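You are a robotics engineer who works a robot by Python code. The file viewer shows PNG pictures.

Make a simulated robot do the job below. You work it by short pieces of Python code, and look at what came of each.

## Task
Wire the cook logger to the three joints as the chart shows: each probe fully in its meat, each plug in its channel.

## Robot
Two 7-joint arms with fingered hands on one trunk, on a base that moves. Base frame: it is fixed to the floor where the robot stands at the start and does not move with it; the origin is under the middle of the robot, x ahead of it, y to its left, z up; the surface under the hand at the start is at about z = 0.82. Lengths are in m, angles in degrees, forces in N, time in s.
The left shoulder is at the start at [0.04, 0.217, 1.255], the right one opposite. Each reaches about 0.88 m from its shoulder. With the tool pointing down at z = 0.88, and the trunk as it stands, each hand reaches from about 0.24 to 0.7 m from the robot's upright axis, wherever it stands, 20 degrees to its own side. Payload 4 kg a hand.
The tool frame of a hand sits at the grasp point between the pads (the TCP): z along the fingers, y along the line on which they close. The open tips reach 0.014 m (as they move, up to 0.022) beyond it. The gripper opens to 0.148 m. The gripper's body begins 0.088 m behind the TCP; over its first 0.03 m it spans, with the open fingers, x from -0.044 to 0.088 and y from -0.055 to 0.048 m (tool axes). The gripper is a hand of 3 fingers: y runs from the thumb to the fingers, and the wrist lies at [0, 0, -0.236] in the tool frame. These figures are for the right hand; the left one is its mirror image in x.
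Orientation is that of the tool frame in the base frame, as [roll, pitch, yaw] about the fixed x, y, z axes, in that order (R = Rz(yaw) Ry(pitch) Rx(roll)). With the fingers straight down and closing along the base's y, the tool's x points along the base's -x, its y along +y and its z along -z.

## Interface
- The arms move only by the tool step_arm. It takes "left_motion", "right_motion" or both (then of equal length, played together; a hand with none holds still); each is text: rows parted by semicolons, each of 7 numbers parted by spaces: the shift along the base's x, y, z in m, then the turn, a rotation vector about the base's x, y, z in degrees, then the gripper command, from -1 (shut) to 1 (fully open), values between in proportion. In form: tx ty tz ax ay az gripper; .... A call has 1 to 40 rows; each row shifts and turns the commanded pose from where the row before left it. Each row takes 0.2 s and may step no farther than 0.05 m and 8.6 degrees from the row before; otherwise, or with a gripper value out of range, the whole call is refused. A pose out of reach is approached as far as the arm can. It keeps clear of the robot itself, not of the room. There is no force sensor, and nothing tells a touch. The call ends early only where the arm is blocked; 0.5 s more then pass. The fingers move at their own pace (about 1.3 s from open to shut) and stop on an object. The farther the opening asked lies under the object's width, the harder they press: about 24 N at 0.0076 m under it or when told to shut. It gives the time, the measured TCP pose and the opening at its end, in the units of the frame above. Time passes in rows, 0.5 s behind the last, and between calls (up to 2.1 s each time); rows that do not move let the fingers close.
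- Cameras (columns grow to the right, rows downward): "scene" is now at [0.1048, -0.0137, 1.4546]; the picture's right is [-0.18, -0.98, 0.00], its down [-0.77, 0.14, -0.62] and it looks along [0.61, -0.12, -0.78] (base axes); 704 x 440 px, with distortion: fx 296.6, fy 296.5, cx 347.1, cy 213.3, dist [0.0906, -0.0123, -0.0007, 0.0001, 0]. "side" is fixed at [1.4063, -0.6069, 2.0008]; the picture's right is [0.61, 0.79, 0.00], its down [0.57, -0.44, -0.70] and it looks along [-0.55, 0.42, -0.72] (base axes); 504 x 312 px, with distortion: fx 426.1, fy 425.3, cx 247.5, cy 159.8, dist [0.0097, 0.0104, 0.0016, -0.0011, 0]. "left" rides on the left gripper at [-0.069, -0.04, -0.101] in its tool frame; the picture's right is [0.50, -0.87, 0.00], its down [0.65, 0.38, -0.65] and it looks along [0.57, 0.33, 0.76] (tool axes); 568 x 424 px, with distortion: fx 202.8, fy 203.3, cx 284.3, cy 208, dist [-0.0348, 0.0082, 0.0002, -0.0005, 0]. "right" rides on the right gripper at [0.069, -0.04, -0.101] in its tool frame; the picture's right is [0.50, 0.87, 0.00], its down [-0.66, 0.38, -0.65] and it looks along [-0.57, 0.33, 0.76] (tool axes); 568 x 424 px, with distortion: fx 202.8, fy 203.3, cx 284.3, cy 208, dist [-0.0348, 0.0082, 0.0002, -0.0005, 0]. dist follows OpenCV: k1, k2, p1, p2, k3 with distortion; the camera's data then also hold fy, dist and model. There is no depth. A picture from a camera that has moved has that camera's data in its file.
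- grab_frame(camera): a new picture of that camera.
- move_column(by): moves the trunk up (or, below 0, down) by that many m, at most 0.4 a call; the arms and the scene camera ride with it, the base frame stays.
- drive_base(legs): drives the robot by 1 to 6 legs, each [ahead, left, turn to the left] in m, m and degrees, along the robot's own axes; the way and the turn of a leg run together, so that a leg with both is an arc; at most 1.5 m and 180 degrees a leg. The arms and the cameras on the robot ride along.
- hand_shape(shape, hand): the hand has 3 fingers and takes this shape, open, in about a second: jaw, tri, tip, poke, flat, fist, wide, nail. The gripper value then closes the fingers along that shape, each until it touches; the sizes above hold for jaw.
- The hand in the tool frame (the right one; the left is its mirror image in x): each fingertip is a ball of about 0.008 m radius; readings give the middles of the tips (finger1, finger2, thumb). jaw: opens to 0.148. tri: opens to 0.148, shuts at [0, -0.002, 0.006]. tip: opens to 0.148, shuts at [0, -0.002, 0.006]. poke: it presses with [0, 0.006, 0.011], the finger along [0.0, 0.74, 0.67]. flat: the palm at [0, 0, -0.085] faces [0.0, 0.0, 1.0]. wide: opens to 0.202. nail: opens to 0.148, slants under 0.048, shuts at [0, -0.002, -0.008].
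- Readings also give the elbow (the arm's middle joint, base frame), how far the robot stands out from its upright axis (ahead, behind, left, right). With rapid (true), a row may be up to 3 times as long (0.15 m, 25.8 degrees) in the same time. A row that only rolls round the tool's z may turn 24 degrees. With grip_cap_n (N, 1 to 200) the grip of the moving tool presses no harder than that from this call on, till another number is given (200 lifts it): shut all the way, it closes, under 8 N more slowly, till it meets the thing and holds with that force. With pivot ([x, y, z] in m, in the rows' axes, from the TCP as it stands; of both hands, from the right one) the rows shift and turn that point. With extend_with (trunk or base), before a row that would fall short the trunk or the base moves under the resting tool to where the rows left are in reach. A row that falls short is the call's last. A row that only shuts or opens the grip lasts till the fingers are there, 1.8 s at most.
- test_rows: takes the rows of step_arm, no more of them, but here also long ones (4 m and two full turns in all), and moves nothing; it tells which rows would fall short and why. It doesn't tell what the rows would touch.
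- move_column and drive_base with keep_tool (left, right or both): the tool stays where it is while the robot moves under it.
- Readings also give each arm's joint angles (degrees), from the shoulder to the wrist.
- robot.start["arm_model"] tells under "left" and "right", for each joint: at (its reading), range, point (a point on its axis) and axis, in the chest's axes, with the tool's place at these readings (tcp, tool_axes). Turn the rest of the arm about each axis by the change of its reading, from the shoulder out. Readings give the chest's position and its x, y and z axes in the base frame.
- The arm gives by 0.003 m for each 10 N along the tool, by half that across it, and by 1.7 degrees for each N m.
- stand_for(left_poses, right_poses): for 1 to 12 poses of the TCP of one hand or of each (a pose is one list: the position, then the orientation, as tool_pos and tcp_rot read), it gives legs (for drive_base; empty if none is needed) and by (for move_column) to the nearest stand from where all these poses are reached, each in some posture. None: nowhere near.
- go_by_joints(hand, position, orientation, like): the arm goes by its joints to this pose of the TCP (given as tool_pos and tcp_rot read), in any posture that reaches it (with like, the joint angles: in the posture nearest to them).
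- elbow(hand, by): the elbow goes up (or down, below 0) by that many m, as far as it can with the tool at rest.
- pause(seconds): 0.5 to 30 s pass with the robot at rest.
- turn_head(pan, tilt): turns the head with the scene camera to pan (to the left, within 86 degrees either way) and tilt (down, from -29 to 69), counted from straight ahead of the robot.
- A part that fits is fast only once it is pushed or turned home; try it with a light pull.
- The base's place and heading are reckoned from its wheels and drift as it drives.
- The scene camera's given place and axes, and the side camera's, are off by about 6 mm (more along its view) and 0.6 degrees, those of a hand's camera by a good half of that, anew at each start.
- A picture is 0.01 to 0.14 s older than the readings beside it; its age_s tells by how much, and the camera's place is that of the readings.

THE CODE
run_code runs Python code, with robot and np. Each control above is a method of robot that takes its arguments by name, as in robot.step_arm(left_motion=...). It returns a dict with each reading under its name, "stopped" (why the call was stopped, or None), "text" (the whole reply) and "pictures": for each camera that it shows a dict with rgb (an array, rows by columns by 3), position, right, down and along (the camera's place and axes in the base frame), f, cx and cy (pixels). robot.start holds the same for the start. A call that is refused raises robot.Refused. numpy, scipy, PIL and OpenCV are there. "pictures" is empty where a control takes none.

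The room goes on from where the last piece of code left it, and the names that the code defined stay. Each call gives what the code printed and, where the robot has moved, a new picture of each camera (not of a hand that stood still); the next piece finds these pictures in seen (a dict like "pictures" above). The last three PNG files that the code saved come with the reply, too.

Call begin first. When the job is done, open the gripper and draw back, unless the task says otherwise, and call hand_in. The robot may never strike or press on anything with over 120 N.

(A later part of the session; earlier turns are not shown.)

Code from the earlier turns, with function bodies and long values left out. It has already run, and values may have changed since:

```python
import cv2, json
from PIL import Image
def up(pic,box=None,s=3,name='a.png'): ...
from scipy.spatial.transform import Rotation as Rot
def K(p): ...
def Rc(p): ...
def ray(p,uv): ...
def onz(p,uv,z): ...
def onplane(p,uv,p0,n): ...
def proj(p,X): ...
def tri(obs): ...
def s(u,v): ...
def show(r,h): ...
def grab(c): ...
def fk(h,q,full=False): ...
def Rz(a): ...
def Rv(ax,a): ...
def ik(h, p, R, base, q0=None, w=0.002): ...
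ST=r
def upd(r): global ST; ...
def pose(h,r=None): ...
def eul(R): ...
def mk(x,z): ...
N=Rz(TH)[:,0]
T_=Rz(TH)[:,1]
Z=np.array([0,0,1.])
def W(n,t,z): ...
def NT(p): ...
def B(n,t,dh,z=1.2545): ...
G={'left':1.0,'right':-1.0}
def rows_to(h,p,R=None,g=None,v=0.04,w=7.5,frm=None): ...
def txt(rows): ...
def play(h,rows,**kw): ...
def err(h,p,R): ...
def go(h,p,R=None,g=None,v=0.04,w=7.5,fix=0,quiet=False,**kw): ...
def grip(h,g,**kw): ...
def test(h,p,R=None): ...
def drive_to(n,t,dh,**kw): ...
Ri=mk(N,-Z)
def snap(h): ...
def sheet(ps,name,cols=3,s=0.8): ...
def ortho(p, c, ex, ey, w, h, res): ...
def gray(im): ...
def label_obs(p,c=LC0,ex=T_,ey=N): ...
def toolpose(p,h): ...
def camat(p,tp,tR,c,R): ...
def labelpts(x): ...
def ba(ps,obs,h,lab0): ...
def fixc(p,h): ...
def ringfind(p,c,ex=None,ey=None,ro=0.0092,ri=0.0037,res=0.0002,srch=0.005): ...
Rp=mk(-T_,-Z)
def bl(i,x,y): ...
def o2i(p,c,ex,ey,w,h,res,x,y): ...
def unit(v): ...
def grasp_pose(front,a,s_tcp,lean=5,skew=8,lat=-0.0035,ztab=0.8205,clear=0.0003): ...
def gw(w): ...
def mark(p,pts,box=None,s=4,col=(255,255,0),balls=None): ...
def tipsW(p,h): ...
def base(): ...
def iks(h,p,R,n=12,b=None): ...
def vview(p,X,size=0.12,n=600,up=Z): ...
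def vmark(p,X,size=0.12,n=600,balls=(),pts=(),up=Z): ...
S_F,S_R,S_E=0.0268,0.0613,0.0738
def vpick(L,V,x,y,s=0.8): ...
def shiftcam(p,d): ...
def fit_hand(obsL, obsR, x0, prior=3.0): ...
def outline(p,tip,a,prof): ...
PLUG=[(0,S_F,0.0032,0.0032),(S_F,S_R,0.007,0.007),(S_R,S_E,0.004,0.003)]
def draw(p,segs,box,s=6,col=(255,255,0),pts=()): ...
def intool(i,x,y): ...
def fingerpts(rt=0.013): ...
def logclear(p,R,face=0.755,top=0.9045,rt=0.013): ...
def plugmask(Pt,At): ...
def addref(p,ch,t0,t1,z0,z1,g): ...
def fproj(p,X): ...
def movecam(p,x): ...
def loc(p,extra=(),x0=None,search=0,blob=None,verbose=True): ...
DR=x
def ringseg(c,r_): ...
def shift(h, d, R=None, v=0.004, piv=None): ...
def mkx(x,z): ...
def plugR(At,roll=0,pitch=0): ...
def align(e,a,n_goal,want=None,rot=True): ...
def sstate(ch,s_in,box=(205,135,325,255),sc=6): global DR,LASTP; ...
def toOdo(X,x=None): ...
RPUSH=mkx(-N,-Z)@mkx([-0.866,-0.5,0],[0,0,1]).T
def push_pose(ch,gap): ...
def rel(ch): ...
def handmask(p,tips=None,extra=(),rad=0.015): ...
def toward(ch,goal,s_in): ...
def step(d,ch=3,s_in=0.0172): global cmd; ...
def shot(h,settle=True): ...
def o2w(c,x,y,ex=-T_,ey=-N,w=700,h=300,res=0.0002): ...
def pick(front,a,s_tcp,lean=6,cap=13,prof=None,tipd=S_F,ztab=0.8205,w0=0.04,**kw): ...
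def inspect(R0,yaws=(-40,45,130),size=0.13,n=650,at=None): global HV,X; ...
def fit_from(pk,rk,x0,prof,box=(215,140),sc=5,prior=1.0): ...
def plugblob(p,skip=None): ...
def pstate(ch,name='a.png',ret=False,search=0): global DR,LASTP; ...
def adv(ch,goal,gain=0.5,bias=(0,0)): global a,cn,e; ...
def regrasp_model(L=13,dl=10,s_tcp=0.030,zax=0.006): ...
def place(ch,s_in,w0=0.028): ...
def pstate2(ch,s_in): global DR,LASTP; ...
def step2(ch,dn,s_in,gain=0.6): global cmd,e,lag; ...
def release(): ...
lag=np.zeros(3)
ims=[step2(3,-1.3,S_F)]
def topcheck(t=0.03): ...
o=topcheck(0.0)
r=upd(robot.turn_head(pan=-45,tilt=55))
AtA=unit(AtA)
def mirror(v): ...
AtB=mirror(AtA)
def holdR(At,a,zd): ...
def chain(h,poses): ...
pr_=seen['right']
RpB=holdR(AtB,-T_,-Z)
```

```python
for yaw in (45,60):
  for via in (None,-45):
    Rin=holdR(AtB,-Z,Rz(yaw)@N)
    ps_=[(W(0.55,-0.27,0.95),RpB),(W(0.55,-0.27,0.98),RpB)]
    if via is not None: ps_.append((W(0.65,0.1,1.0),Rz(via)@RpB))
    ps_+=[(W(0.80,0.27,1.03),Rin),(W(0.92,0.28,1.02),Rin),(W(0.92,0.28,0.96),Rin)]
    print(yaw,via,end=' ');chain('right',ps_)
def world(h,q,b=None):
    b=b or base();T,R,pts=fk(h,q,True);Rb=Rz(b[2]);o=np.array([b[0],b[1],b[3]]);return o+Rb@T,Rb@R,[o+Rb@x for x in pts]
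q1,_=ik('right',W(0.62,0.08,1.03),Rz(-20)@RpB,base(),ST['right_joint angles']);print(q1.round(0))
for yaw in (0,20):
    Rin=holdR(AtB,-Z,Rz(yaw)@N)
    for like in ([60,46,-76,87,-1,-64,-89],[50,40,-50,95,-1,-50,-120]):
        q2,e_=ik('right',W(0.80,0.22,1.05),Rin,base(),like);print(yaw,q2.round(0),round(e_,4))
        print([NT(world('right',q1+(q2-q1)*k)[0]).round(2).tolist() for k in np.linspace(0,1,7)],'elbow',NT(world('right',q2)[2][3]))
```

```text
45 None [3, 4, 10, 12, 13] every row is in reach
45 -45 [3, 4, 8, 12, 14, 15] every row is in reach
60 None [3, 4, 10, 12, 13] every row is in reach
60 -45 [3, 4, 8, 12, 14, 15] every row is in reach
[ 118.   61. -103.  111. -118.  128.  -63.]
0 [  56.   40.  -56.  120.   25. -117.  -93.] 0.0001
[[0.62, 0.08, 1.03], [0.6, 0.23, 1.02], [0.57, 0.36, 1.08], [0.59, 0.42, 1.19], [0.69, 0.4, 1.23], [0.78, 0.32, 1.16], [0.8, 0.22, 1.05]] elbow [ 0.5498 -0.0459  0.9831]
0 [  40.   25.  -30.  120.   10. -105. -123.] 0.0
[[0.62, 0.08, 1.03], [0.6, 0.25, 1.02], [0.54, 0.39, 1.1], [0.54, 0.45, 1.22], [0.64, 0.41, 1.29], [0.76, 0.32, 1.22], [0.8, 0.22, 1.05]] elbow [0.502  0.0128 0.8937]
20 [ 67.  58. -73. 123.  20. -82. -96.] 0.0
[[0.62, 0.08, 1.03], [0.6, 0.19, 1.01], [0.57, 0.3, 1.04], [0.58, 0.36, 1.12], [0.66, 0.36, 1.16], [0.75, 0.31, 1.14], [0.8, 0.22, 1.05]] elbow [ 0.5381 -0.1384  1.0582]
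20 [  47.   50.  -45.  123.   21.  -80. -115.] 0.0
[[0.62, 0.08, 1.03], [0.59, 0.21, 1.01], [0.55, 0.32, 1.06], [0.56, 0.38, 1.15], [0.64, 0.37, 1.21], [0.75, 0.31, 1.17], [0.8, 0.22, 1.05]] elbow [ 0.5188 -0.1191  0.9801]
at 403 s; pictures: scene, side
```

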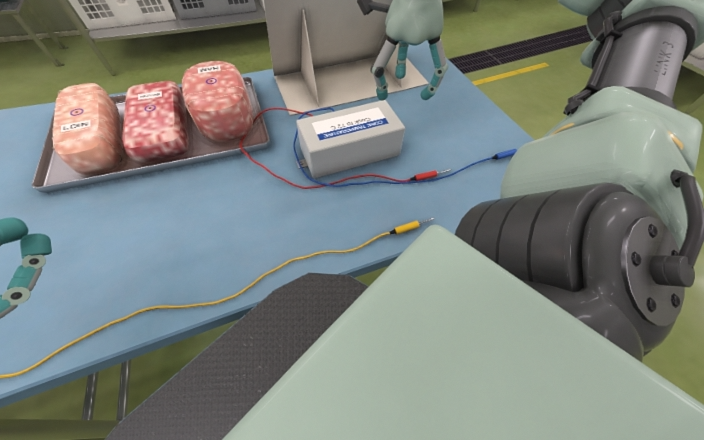

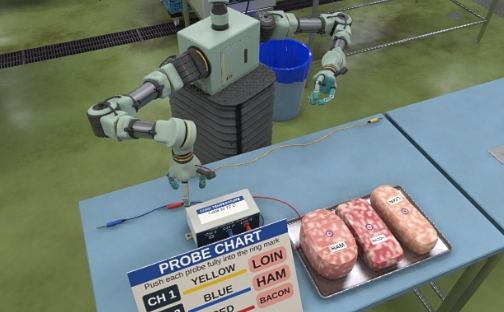

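```python
r=upd(robot.turn_head(pan=-15,tilt=45))
def tilt(R,fwd,left=0): return Rv(N,left)@Rv(T_,-fwd)@R
plan=[(W(0.72,0.15,1.05),tilt(Rz(-45)@Ri,10)),(W(0.86,0.24,1.03),tilt(Rp,30,10)),(W(0.88,0.36,1.02),tilt(Rp,35,25)),(W(0.85,0.33,1.02),tilt(Rz(-60)@Rp,25,15))]
for p_,R_ in plan: print(NT(R_[:,2]),NT(p_+R_@[0,0,-0.236]))
t=chain('right',plan)
MV=[]
if t.startswith('every'):
    for p_,R_ in plan:
        go('right',p_,R_,g=0.3,w=6);MV.append(shot('right'))
    sheet(MV,'a.png',2,1.2)
```

```text
[ 0.1736 -0.     -0.9848] [0.679  0.15   1.2824]
[ 0.5     0.1504 -0.8529] [0.742  0.2045 1.2313]
[ 0.5736  0.3462 -0.7424] [0.7446 0.2783 1.1952]
[ 0.4226  0.2346 -0.8754] [0.7503 0.2746 1.2266]
[3, 6, 8, 11] every row is in reach
right at NT [0.7192 0.1516 1.0508] err mm [ 0.8 -1.6 -0.8] deg [ 0.3 -0.2 -0. ] w 0.0949 q [113.0, 50.7, -97.1, 95.5, -124.0, 118.2, -16.0]
right at NT [0.8592 0.2397 1.0286] err mm [0.8 0.3 1.4] deg [-0.2  0.1  0.2] w 0.0949 q [96.2, 40.6, -82.2, 78.1, -139.5, 96.0, 36.4]
right at NT [0.8793 0.3569 1.0208] err mm [ 0.7  3.1 -0.8] deg [-0.2 -0.2 -0. ] w 0.0949 q [88.5, 29.5, -73.6, 69.6, -143.0, 81.2, 50.4]
right at NT [0.8514 0.3301 1.0205] err mm [-1.4 -0.1 -0.5] deg [ 0.2  0.1 -0.3] w 0.0949 q [90.9, 28.2, -71.6, 66.2, -143.1, 99.3, 93.1]
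at 416 s; pictures: scene, right, side, a.png
```

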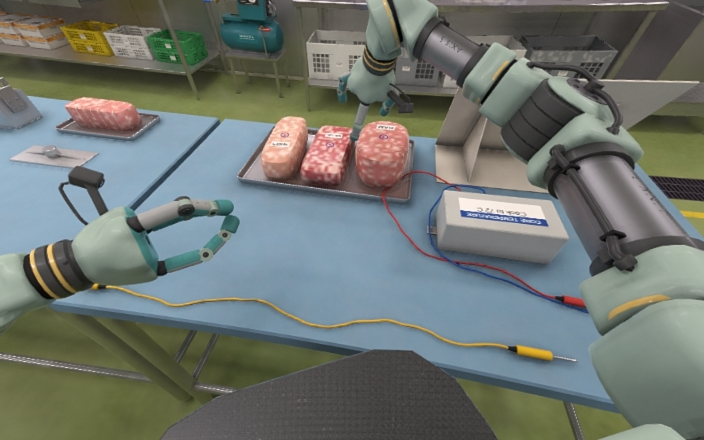

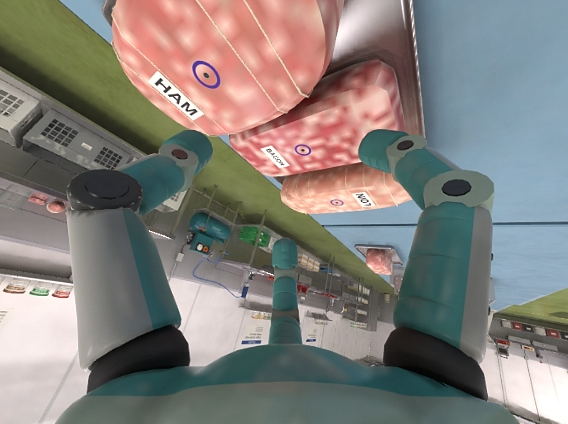

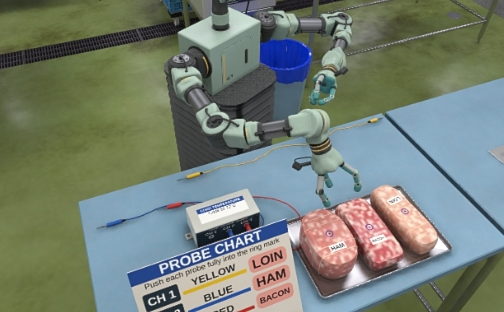

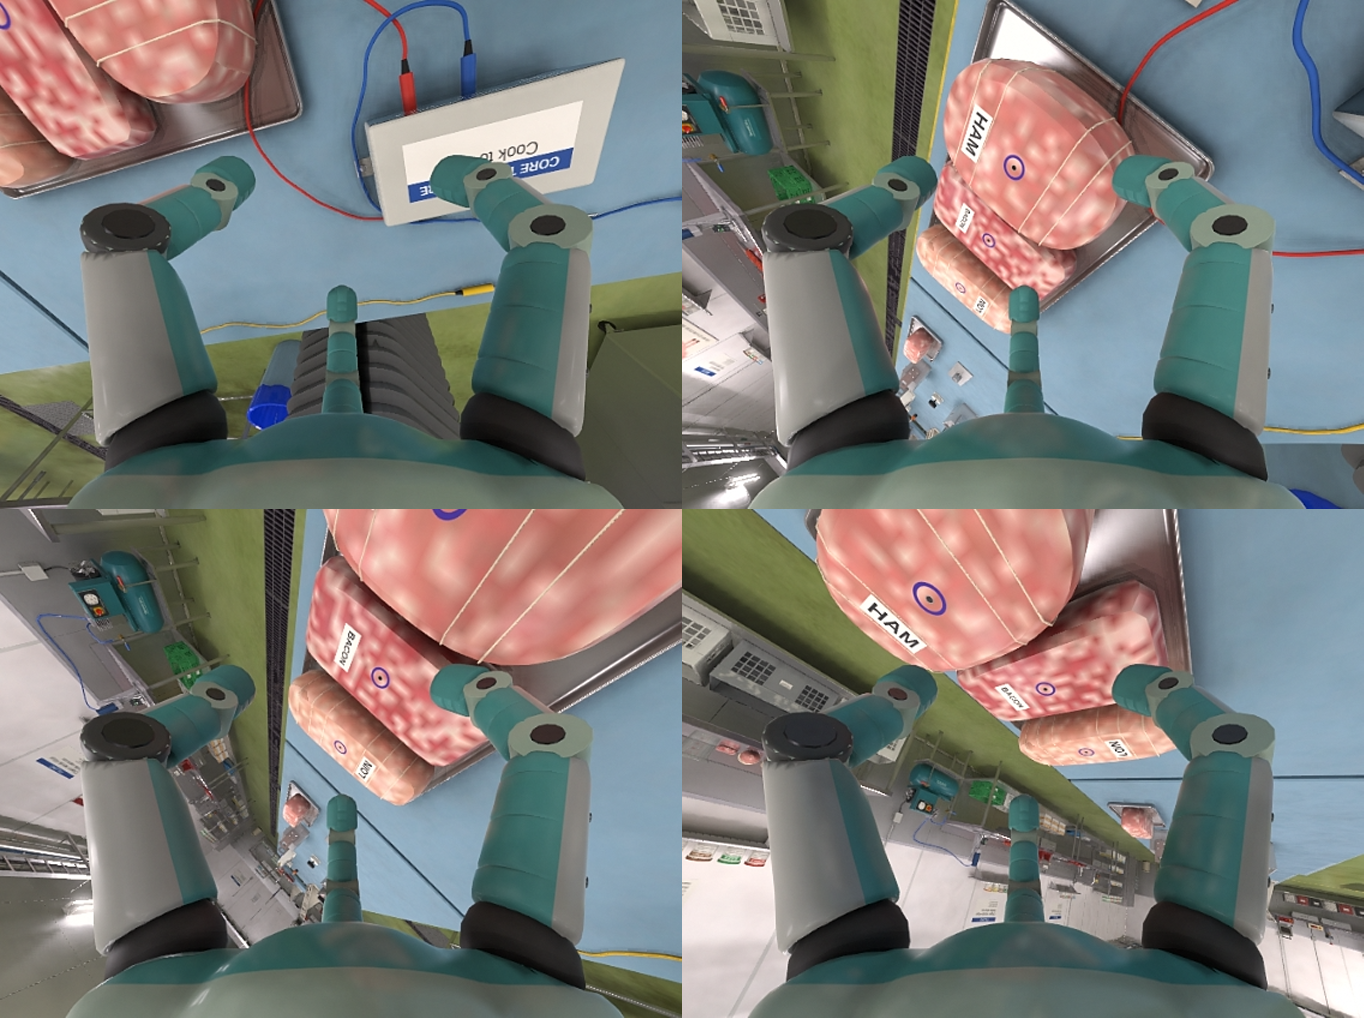

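```python
plan=[(W(0.86,0.46,1.0),tilt(Rz(-30)@Rp,30,28)),(W(0.90,0.40,1.02),tilt(Rz(45)@Rp,40,10)),(W(0.90,0.29,1.0),tilt(Rz(50)@Rp,35,0))]
for p_,R_ in plan: print(NT(R_[:,2]),NT(p_+R_@[0,0,-0.236]),NT(p_+R_@[0.069,-0.04,-0.101]))
t=chain('right',plan)
if t.startswith('every'):
    for p_,R_ in plan:
        go('right',p_,R_,g=0.3,w=6);MV.append(shot('right'))
def purple(im):
    im=im.astype('f4');return np.clip((im[...,2]-im[...,0]*0.9)/(im.sum(2)/3+20)*3+0.55,0,1)
def ringtop(p,c,srch=0.012,ro=0.0115,ri=0.0085,res=0.0002,mask=None):
    n=int((ro+0.003)/res)*2+1;yy,xx=np.mgrid[:n,:n]-(n-1)/2;rr=np.hypot(xx,yy)*res
    tp=cv2.GaussianBlur(((rr<ro)&(rr>ri)).astype('f4'),(0,0),4)
    m=n+2*int(srch/res);o=ortho(p,c,-T_,-N,m,m,res);g=255-o[...,0].astype('f4');M=cv2.matchTemplate(g,tp,cv2.TM_CCOEFF_NORMED);_,mx,_,l=cv2.minMaxLoc(M)
    Y=c-(l[0]-(m-n)/2)*res*T_-(l[1]-(m-n)/2)*res*N
    return proj(p,Y),mx,Y,o
RG={'ham':W(0.926,0.28,0.922),'bacon':W(0.931,0.431,0.88),'loin':W(0.932,0.564,0.895)}
ims=[]
for k_ in RG:
    for it in range(2):
        ob=[];row=[]
        for p in MV[1:]:
            uv,mx,Y,o=ringtop(p,RG[k_],0.012);row.append(o)
            if mx>0.6:ob.append((p,uv))
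            if it:print(round(mx,2),end=' ')
        RG[k_],e_=tri(ob)
    print(k_,NT(RG[k_]),(e_*1000).round(1));ims+=row
sheet(ims,'a.png',len(MV)-1,0.9)
```

```text
[ 0.5     0.4066 -0.7647] [0.742  0.364  1.1805] [0.8096 0.3485 1.0398]
[ 0.6428  0.133  -0.7544] [0.7483 0.3686 1.198 ] [0.8941 0.3578 1.1414]
[ 0.5736 -0.     -0.8192] [0.7646 0.29   1.1933] [0.9064 0.2763 1.1278]
[2, 6, 8] every row is in reach
right at NT [0.8615 0.4606 0.9983] err mm [-1.5 -0.6  1.7] deg [-0.1 -0.4  0.1] w 0.0949 q [86.7, 14.4, -69.6, 53.0, -142.1, 78.4, 78.3]
right at NT [0.899  0.4001 1.0215] err mm [ 1.  -0.1 -1.5] deg [-0.  -0.1  0.1] w 0.0949 q [97.8, 14.2, -93.6, 49.8, -138.2, 79.5, 2.3]
right at NT [0.9024 0.2906 1.0013] err mm [-2.4 -0.6 -1.3] deg [-0.5 -0.  -0.1] w 0.0949 q [100.3, 25.9, -99.7, 59.9, -134.9, 85.5, -11.5]
0.79 0.2 0.8 0.0 0.7 0.77 ham [0.9245 0.2755 0.9235] [0.8 0.6 0.5 0.7]
0.77 0.8 0.8 0.71 0.77 0.36 bacon [0.9285 0.4268 0.8808] [0.6 0.3 0.5 0.2 0.7]
0.84 0.81 0.66 0.8 0.8 0.25 loin [0.9292 0.5589 0.8977] [0.6 0.3 0.5 0.1 0.6]
at 425 s; pictures: scene, right, side, a.png
```

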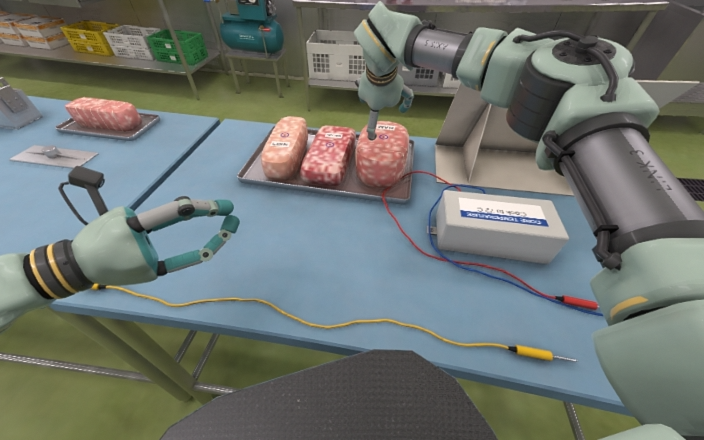

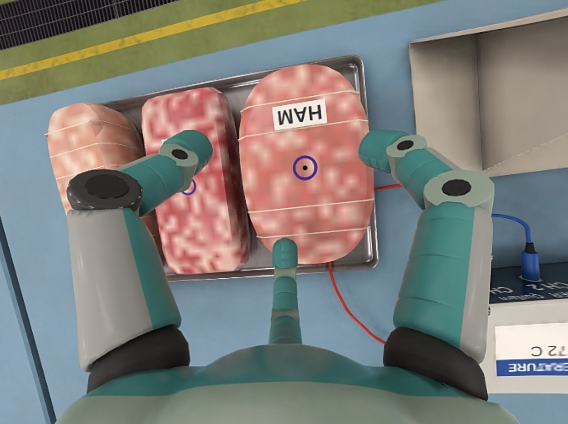

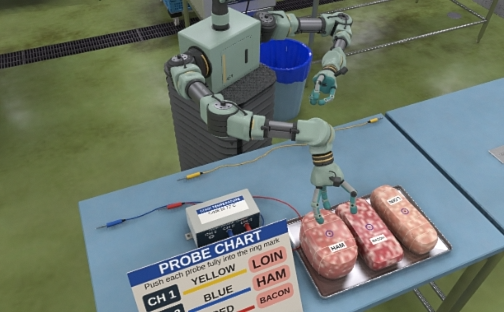

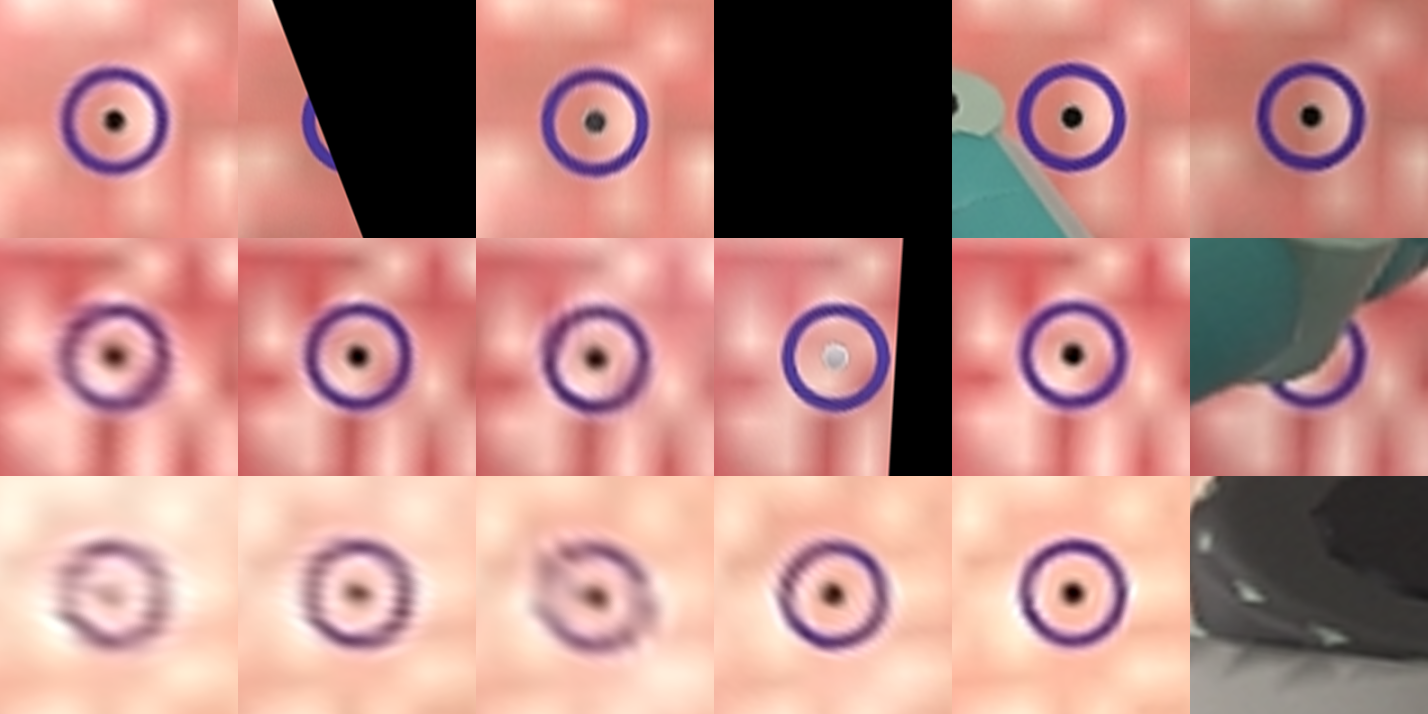

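```python
go('right',W(0.80,0.2,1.15),tilt(Rz(-30)@Ri,30),g=1.0,w=6)
r=upd(robot.move_column(by=0.14))
Rk=tilt(Rz(-30)@Ri,45);cam=W(0.995,-0.02,1.34);pk_=cam-Rk@np.array([0.069,-0.04,-0.101])
print(NT(pk_),NT(pk_+Rk@[0,0,-0.236]),NT(pose('right')[0]))
t=chain('right',[(W(0.85,0.05,1.27),Rk),(pk_,Rk)])
if t.startswith('every'):
    go('right',W(0.85,0.05,1.27),Rk);go('right',pk_,Rk,v=0.025);CH=shot('right')
    ey=unit(W(0.10,0,-0.26))
    Image.fromarray(ortho(CH,W(0.98,-0.09,0.955),T_,ey,1000,700,0.0005)).save('a.png')
```

```text
right at NT [0.7978 0.199  1.1511] err mm [ 2.2  1.  -1.1] deg [ 0.3 -0.1  0. ] w 0.1471 q [124.1, 40.0, -105.1, 84.2, -127.0, 106.9, -28.2]
[ 1.01   -0.0201  1.2122] [ 0.8431 -0.0201  1.3791] [0.7991 0.2008 1.2904]
[2, 4] every row is in reach
right at NT [0.8465 0.0493 1.2706] err mm [ 3.5  0.7 -0.6] deg [-0.1  0.  -0. ] w 0.1471 q [121.8, 63.2, -104.0, 97.5, -140.6, 93.7, -29.1]
right at NT [ 1.0121 -0.0183  1.2133] err mm [-2.1 -1.9 -1.1] deg [-0.1  0.  -0. ] w 0.1471 q [103.6, 48.6, -96.0, 42.3, -120.7, 66.5, -56.3]
at 435 s; pictures: scene, right, left, side, a.png
```

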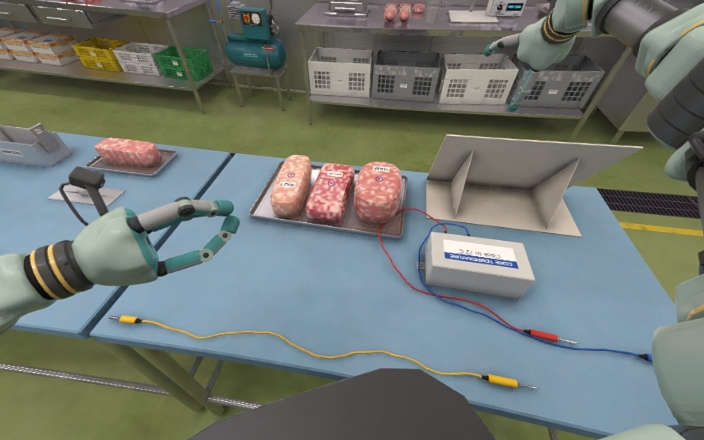

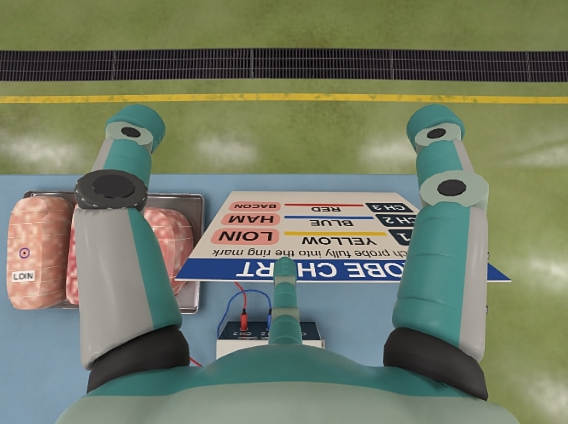

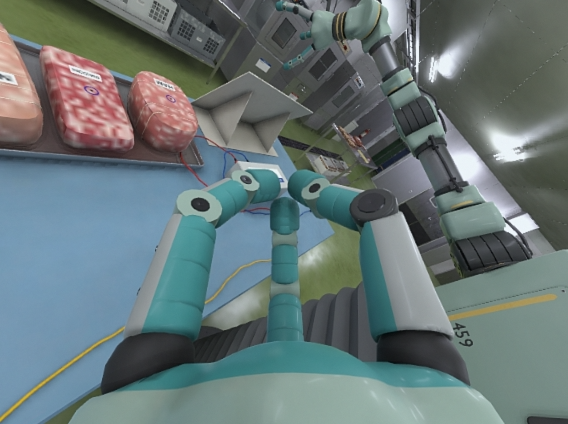

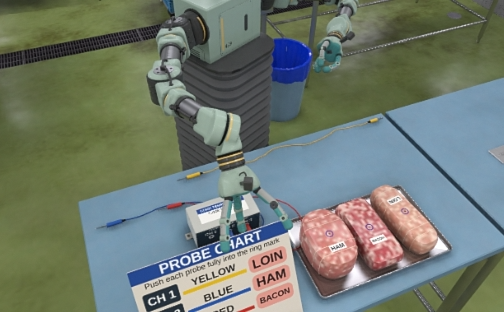

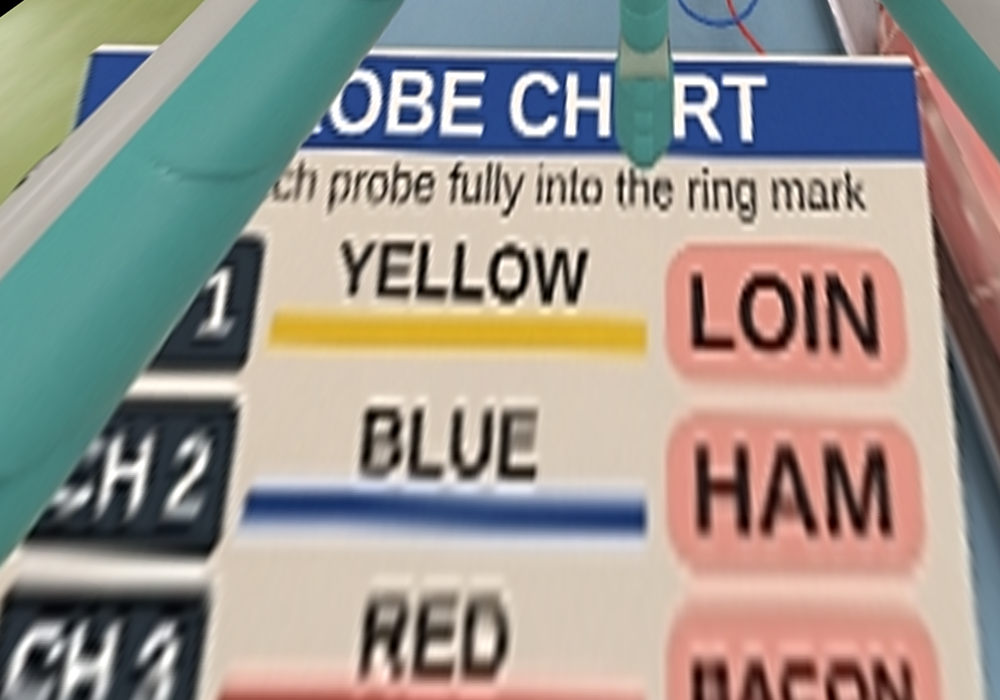

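```python
go('right',W(0.82,0.0,1.25),Rk,g=0.0)
go('right',W(0.62,-0.15,1.08),Ri,w=6)
r=upd(robot.turn_head(pan=-40,tilt=55))
c=W(0.557,-0.30,0.8275)
PB=[]
for yaw,tt in [(-40,(-0.02,0.01,0.06)),(0,(0.0,0.0,0.05))]:
    R=Rz(yaw)@holdR(mirror(unit([-0.99,-0.14,0])),-T_,-Z);go('right',c-R@np.array(tt),R,g=0.0,w=6);PB.append(shot('right'))
sheet([ortho(p,c,-T_,-N,900,300,0.0002) for p in PB],'a.png',1,1.4)
```

```text
right at NT [ 0.8169 -0.0009  1.2506] err mm [ 3.1  0.9 -0.6] deg [-0.1  0.  -0. ] w 0.0739 q [123.6, 72.7, -105.0, 105.5, -142.0, 94.2, -31.0]
right at NT [ 0.6206 -0.1505  1.0781] err mm [-0.6  0.5  1.9] deg [-0.   0.3 -0.1] w 0.0739 q [117.3, 96.1, -106.5, 107.4, -133.7, 125.3, -97.4]
right at NT [ 0.5817 -0.2981  0.8921] err mm [-2.5  1.4 -4.6] deg [-0.2 -0.5 -0.1] w 0.0739 q [125.8, 110.6, -136.2, 87.2, -129.2, 93.0, -92.2]
right at NT [ 0.5565 -0.2997  0.8725] err mm [ 0.5 -0.3  5. ] deg [-0.2  0.4  0.1] w 0.0739 q [117.5, 112.3, -134.3, 90.4, -125.2, 84.7, -127.8]
at 447 s; pictures: scene, right, side, a.png
```

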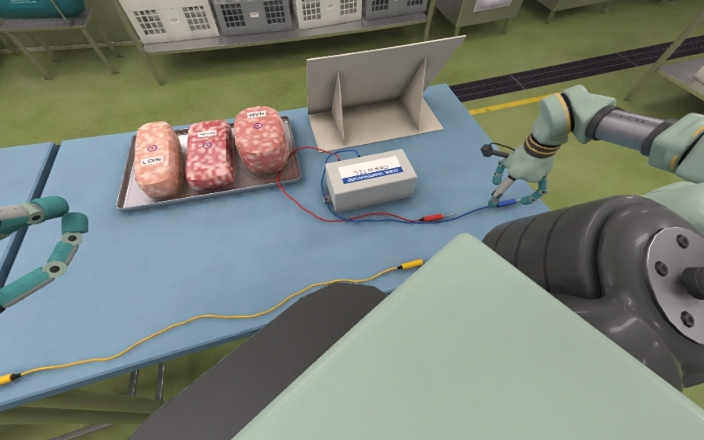

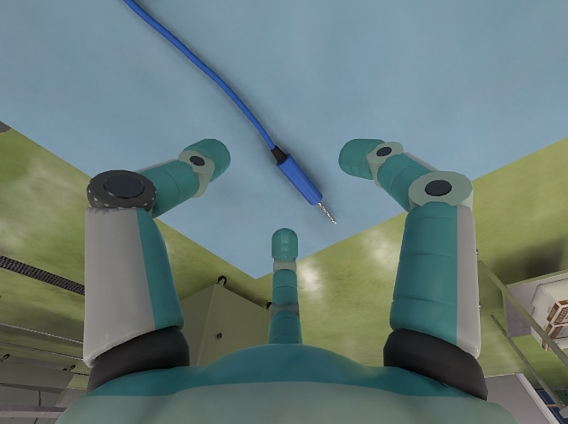

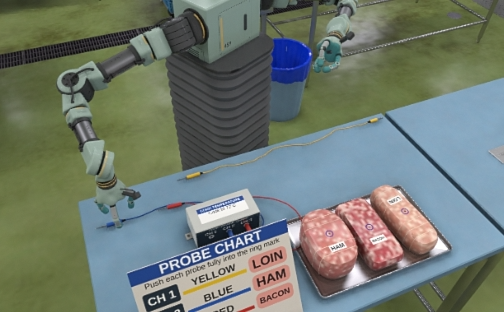

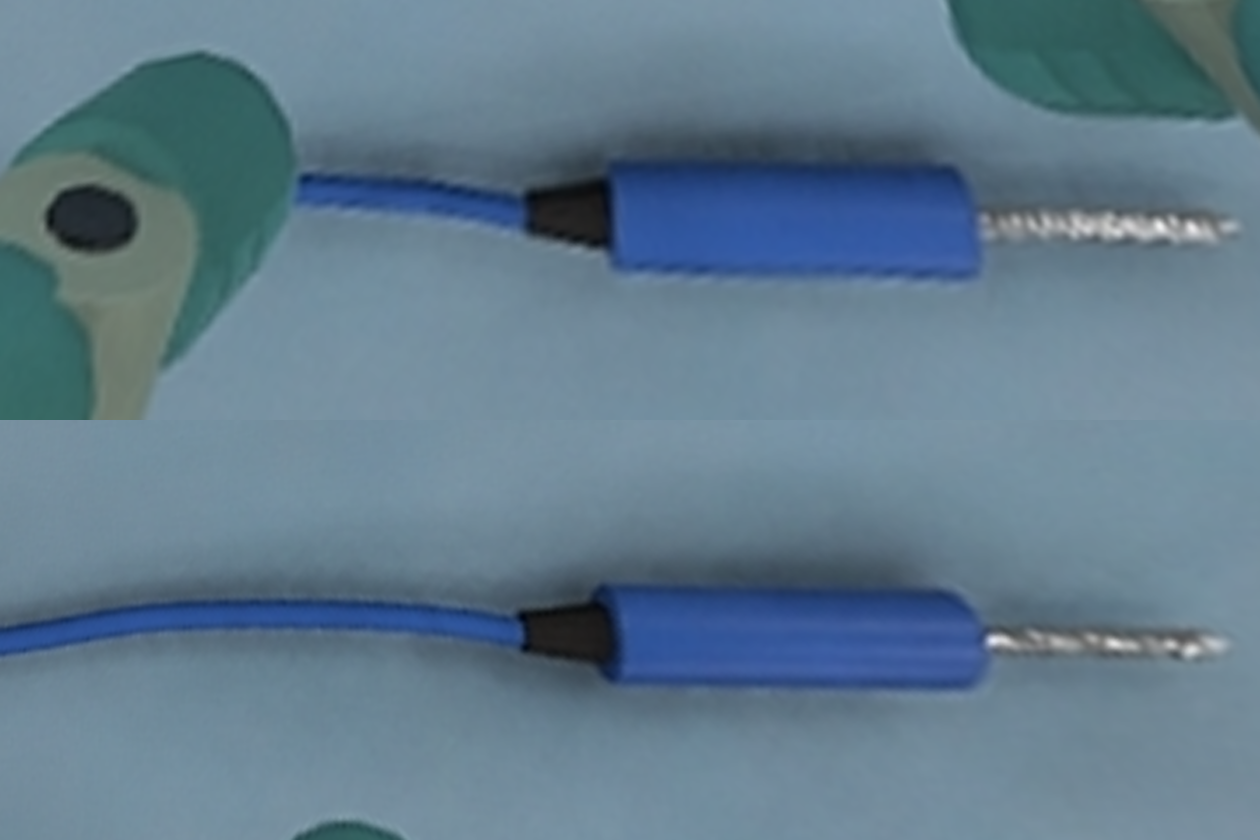

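```python
r=upd(robot.move_column(by=-0.14,keep_tool='right'));print(NT(pose('left')[0]),ST['chest position'])
p=shot('right');Image.fromarray(ortho(p,c,-T_,-N,900,300,0.0002)).save('b.png')
PN=0.039;PROBE=[(0.002,PN,0.002,0.002),(PN,PN+0.052,0.007,0.007),(PN+0.052,PN+0.064,0.004,0.003)]
def outline(p,tip,a,prof):
    segs=[];v=unit(tip-a*0.03-p['position']);l=unit(np.cross(a,v));m=np.cross(a,l)
    for s0,s1,r0,r1 in prof:
        for sg in (1,-1): segs.append([tip-a*s0+sg*l*r0,tip-a*s1+sg*l*r1])
        th=np.linspace(0,2*np.pi,25)
        for s_,r_ in ((s0,r0),(s1,r1)):
            if s_>0.003: segs.append([tip-a*s_+r_*(np.cos(t)*l+np.sin(t)*m) for t in th])
    w=np.cross(l,v);w*=np.sign(w@a);r0=prof[0][2];c0=tip-a*prof[0][0]
    segs.append([c0+r0*(np.cos(t)*l+np.sin(t)*w) for t in np.linspace(0,np.pi,12)])
    return segs
def grasp_pose(front,a,s_tcp,lean=5,skew=8,lat=-0.0035,ztab=0.8205,clear=0.0003,mir=False):
    a=unit([a[0],a[1],0]);L,dl=np.radians([lean,skew])
    A=np.array([-np.cos(L)*np.cos(dl),-np.cos(L)*np.sin(dl),np.sin(L)]);l=np.array([-np.sin(dl),np.cos(dl),0])
    if mir:A=mirror(A);l=mirror(l)
    R=holdR(A,a,-Z);mid=np.array(front)-a*s_tcp-(R@l)*lat;mid[2]=ztab+0.008+clear+0.0175*np.sin(L)
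    return mid-R[:,2]*0.006,R
```

```text
[0.4678 0.4712 1.0492] [0.1569, 0.1891, 1.1368]
at 450 s; pictures: scene, left, side, b.png
```

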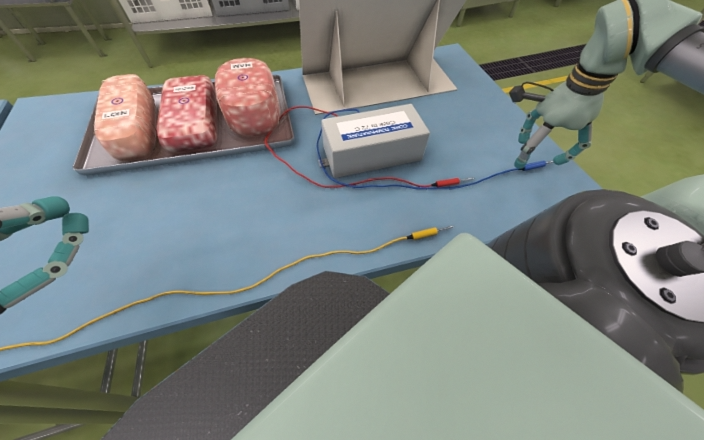

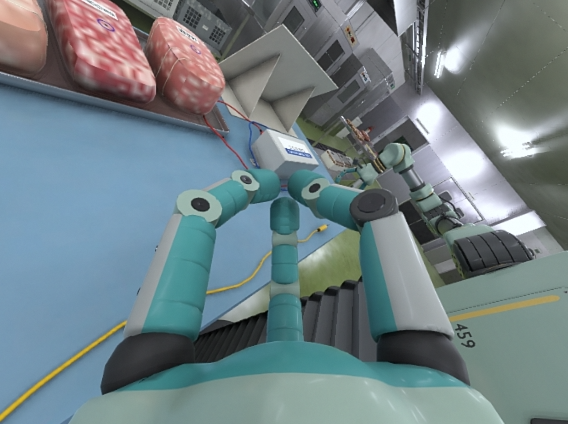

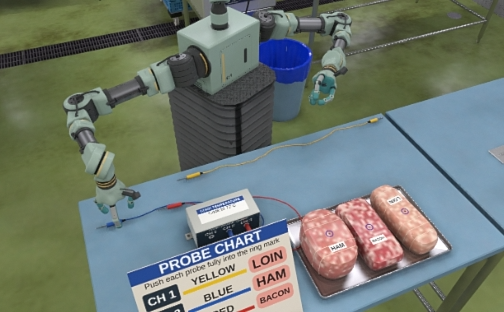

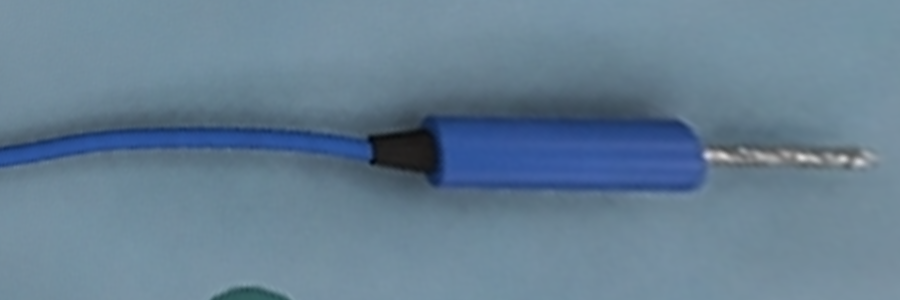

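```python
def pick(p,front,a,s_tcp,lean=6,cap=13,prof=None,tipd=S_F,ztab=0.8205,w0=0.04,**kw):
    prof=prof or PLUG
    gp,gR=grasp_pose(front,a,s_tcp,lean,ztab=ztab,**kw)
    play('right',rows_to('right',gp+[0,0,0.015],gR,g=gw(w0),v=0.012,w=4,frm=(p['tp'],p['tR'])))
    p0=shot('right');d0=gp+[0,0,0.015]-p0['tp'];print('hover err',(NT(d0)*1000).round(1))
    shift('right',NT(0.5*d0)+[0,0,-0.015],v=0.004)
    p1=shot('right');box=(205,130,365,260);print('down err',(NT(gp-p1['tp'])*1000).round(1))
    m1=draw(p1,outline(p1,front+a*tipd,a,prof),box,4)
    grip('right',-1,grip_cap_n=cap)
    p2=shot('right');m2=draw(p2,outline(p2,front+a*tipd,a,prof),box,4)
    shift('right',[0,0,0.02],v=0.005)
    p3=shot('right');show(ST,'right');m3=mark(p3,[],box,4)
    sheet([m1,m2,m3],'a.png',2,1)
    return gp,gR,p2['tR'].T@(front+a*tipd-p2['tp']),p2['tR'].T@a
rear=o2w(c,432,151.5,w=900);a=unit(o2w(c,882,159,w=900)-o2w(c,372,149.5,w=900));front=rear+a*0.052
gp,gR,Pt0,At0=pick(p,front,a,0.043,lean=6,prof=PROBE,tipd=PN,mir=True);print(Pt0,At0)
```

```text
hover err [ 1.  -0.6  1.4]
down err [ 0.2 -0.4 -0.8]
right jaw w 0.0124 [[0.0137, 0.0082, 0.0062], [-0.011, 0.005, 0.0048], [0.0, -0.0119, 0.0064]]
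right jaw w 0.0116 [[0.0153, 0.0067, 0.0057], [-0.0067, 0.006, 0.0036], [-0.0003, -0.0085, 0.0042]]
[-0.0283  0.0771  0.0175] [-0.3739  0.9216  0.1042]
at 459 s; pictures: scene, right, side, a.png
```

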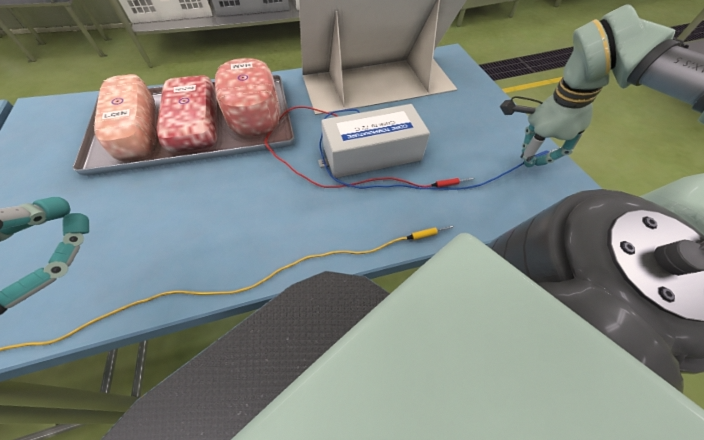

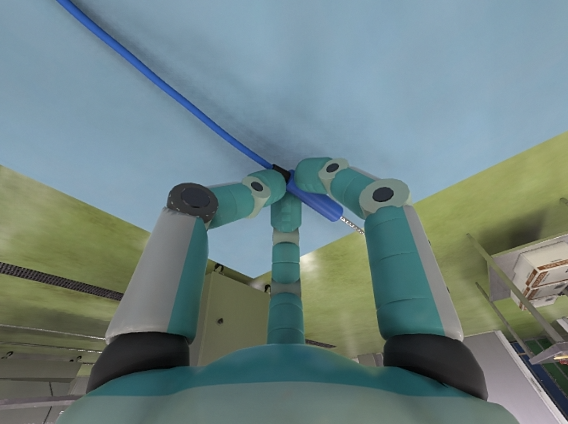

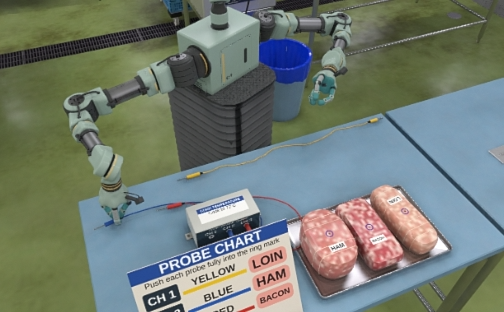

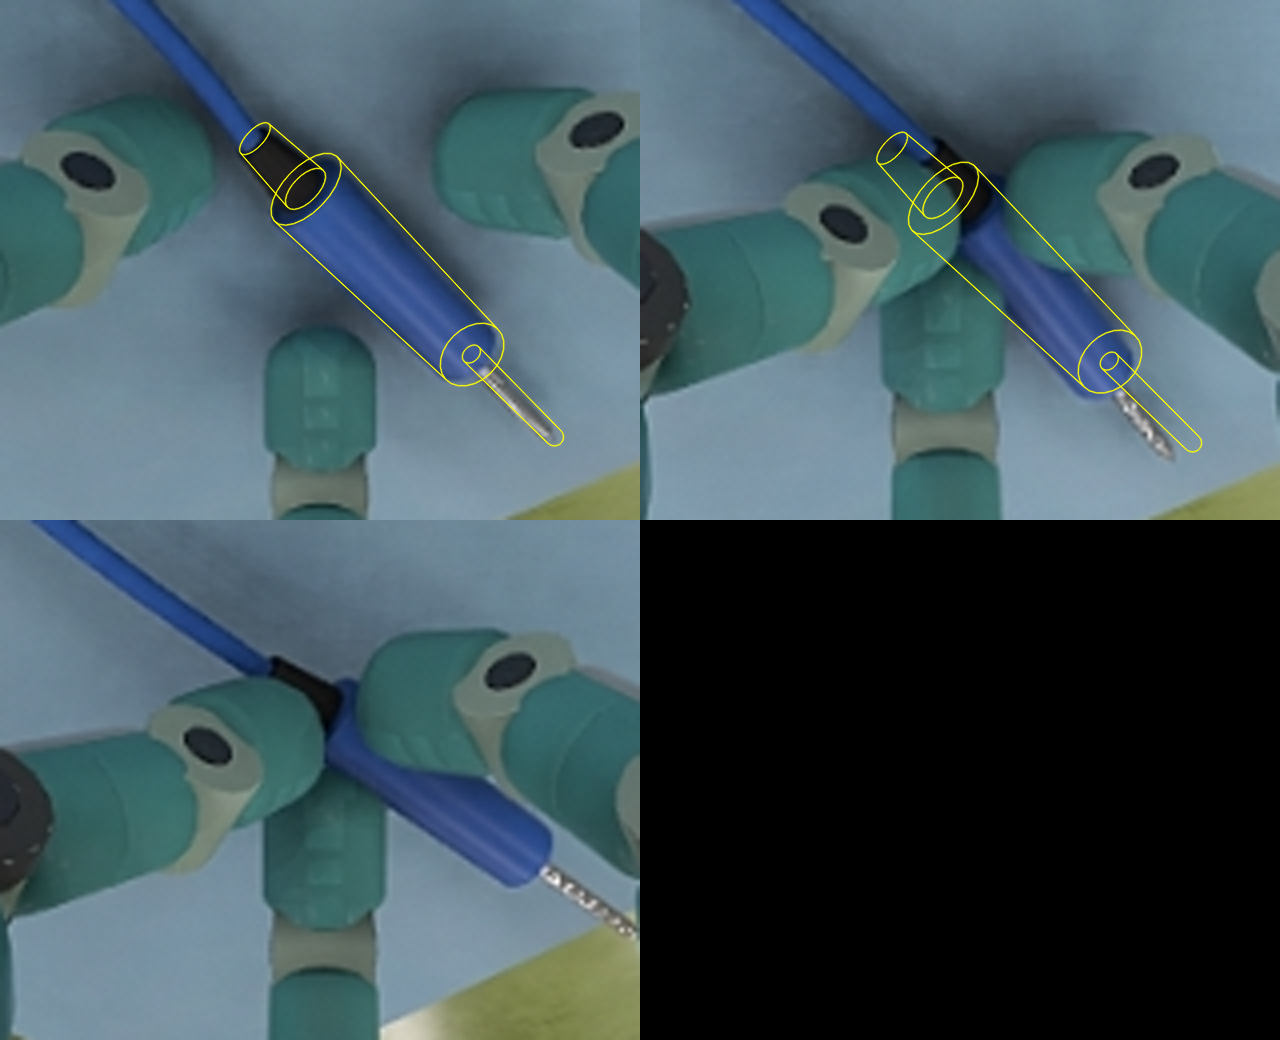

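```python
shift('right',[0,0,-0.019],v=0.004)
grip('right',gw(0.035))
shift('right',[0,0,0.03],v=0.006)
grip('right',gw(0.06))
p=shot('right');Image.fromarray(ortho(p,c,-T_,-N,900,400,0.0002)).save('b.png')
```

```text
right jaw w 0.0341 [[0.0218, 0.013, 0.0056], [-0.0213, 0.0128, 0.0061], [-0.0003, -0.0249, 0.0064]]
right jaw w 0.0592 [[0.033, 0.0194, 0.0056], [-0.0325, 0.0188, 0.0058], [0.0002, -0.0388, 0.0057]]
at 465 s; pictures: scene, right, side, b.png
```

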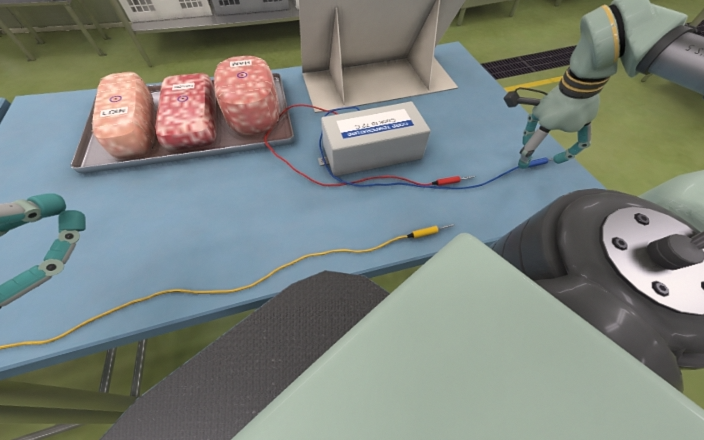

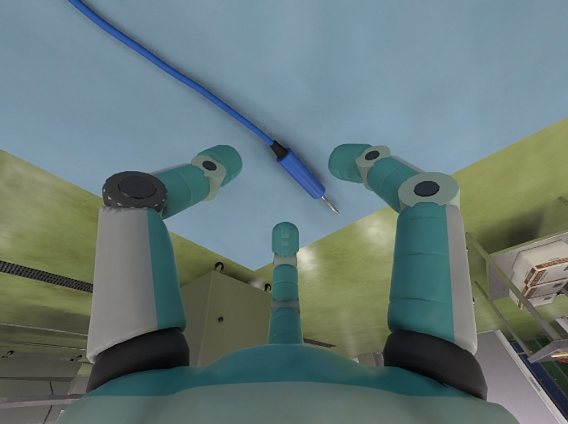

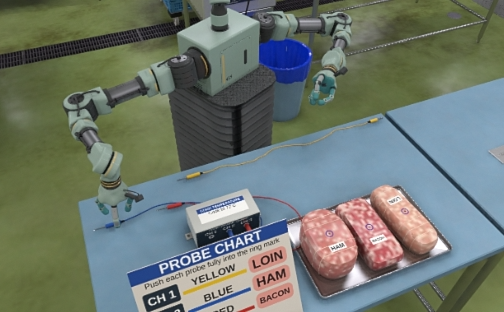

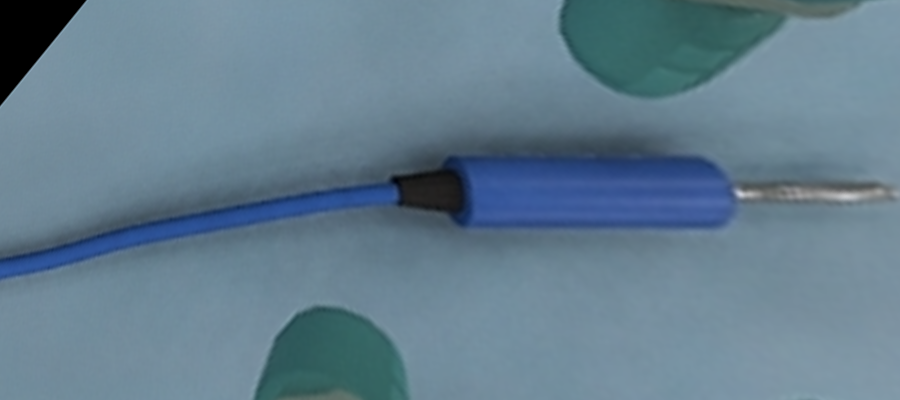

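```python
rear=o2w(c,457,191,w=900,h=400);a=unit(o2w(c,895,193,w=900,h=400)-o2w(c,397,191,w=900,h=400));front=rear+a*0.052
gp,gR,Pt0,At0=pick(p,front,a,0.0345,lean=5,prof=PROBE,tipd=PN,mir=True,skew=0,lat=-0.0045,cap=14);print(Pt0,At0)
```

```text
hover err [-0.5 -0.6  0. ]
down err [ 0.4 -0.2 -0.8]
right jaw w 0.0113 [[0.017, 0.0094, 0.0061], [-0.0066, 0.0013, 0.0062], [-0.0005, -0.0126, 0.0057]]
right jaw w 0.0111 [[0.017, 0.0094, 0.0061], [-0.0057, 0.001, 0.0053], [0.0, -0.0095, 0.0046]]
[-0.0323  0.0649  0.0143] [-0.4967  0.8632  0.0901]
at 472 s; pictures: scene, right, side, a.png
```

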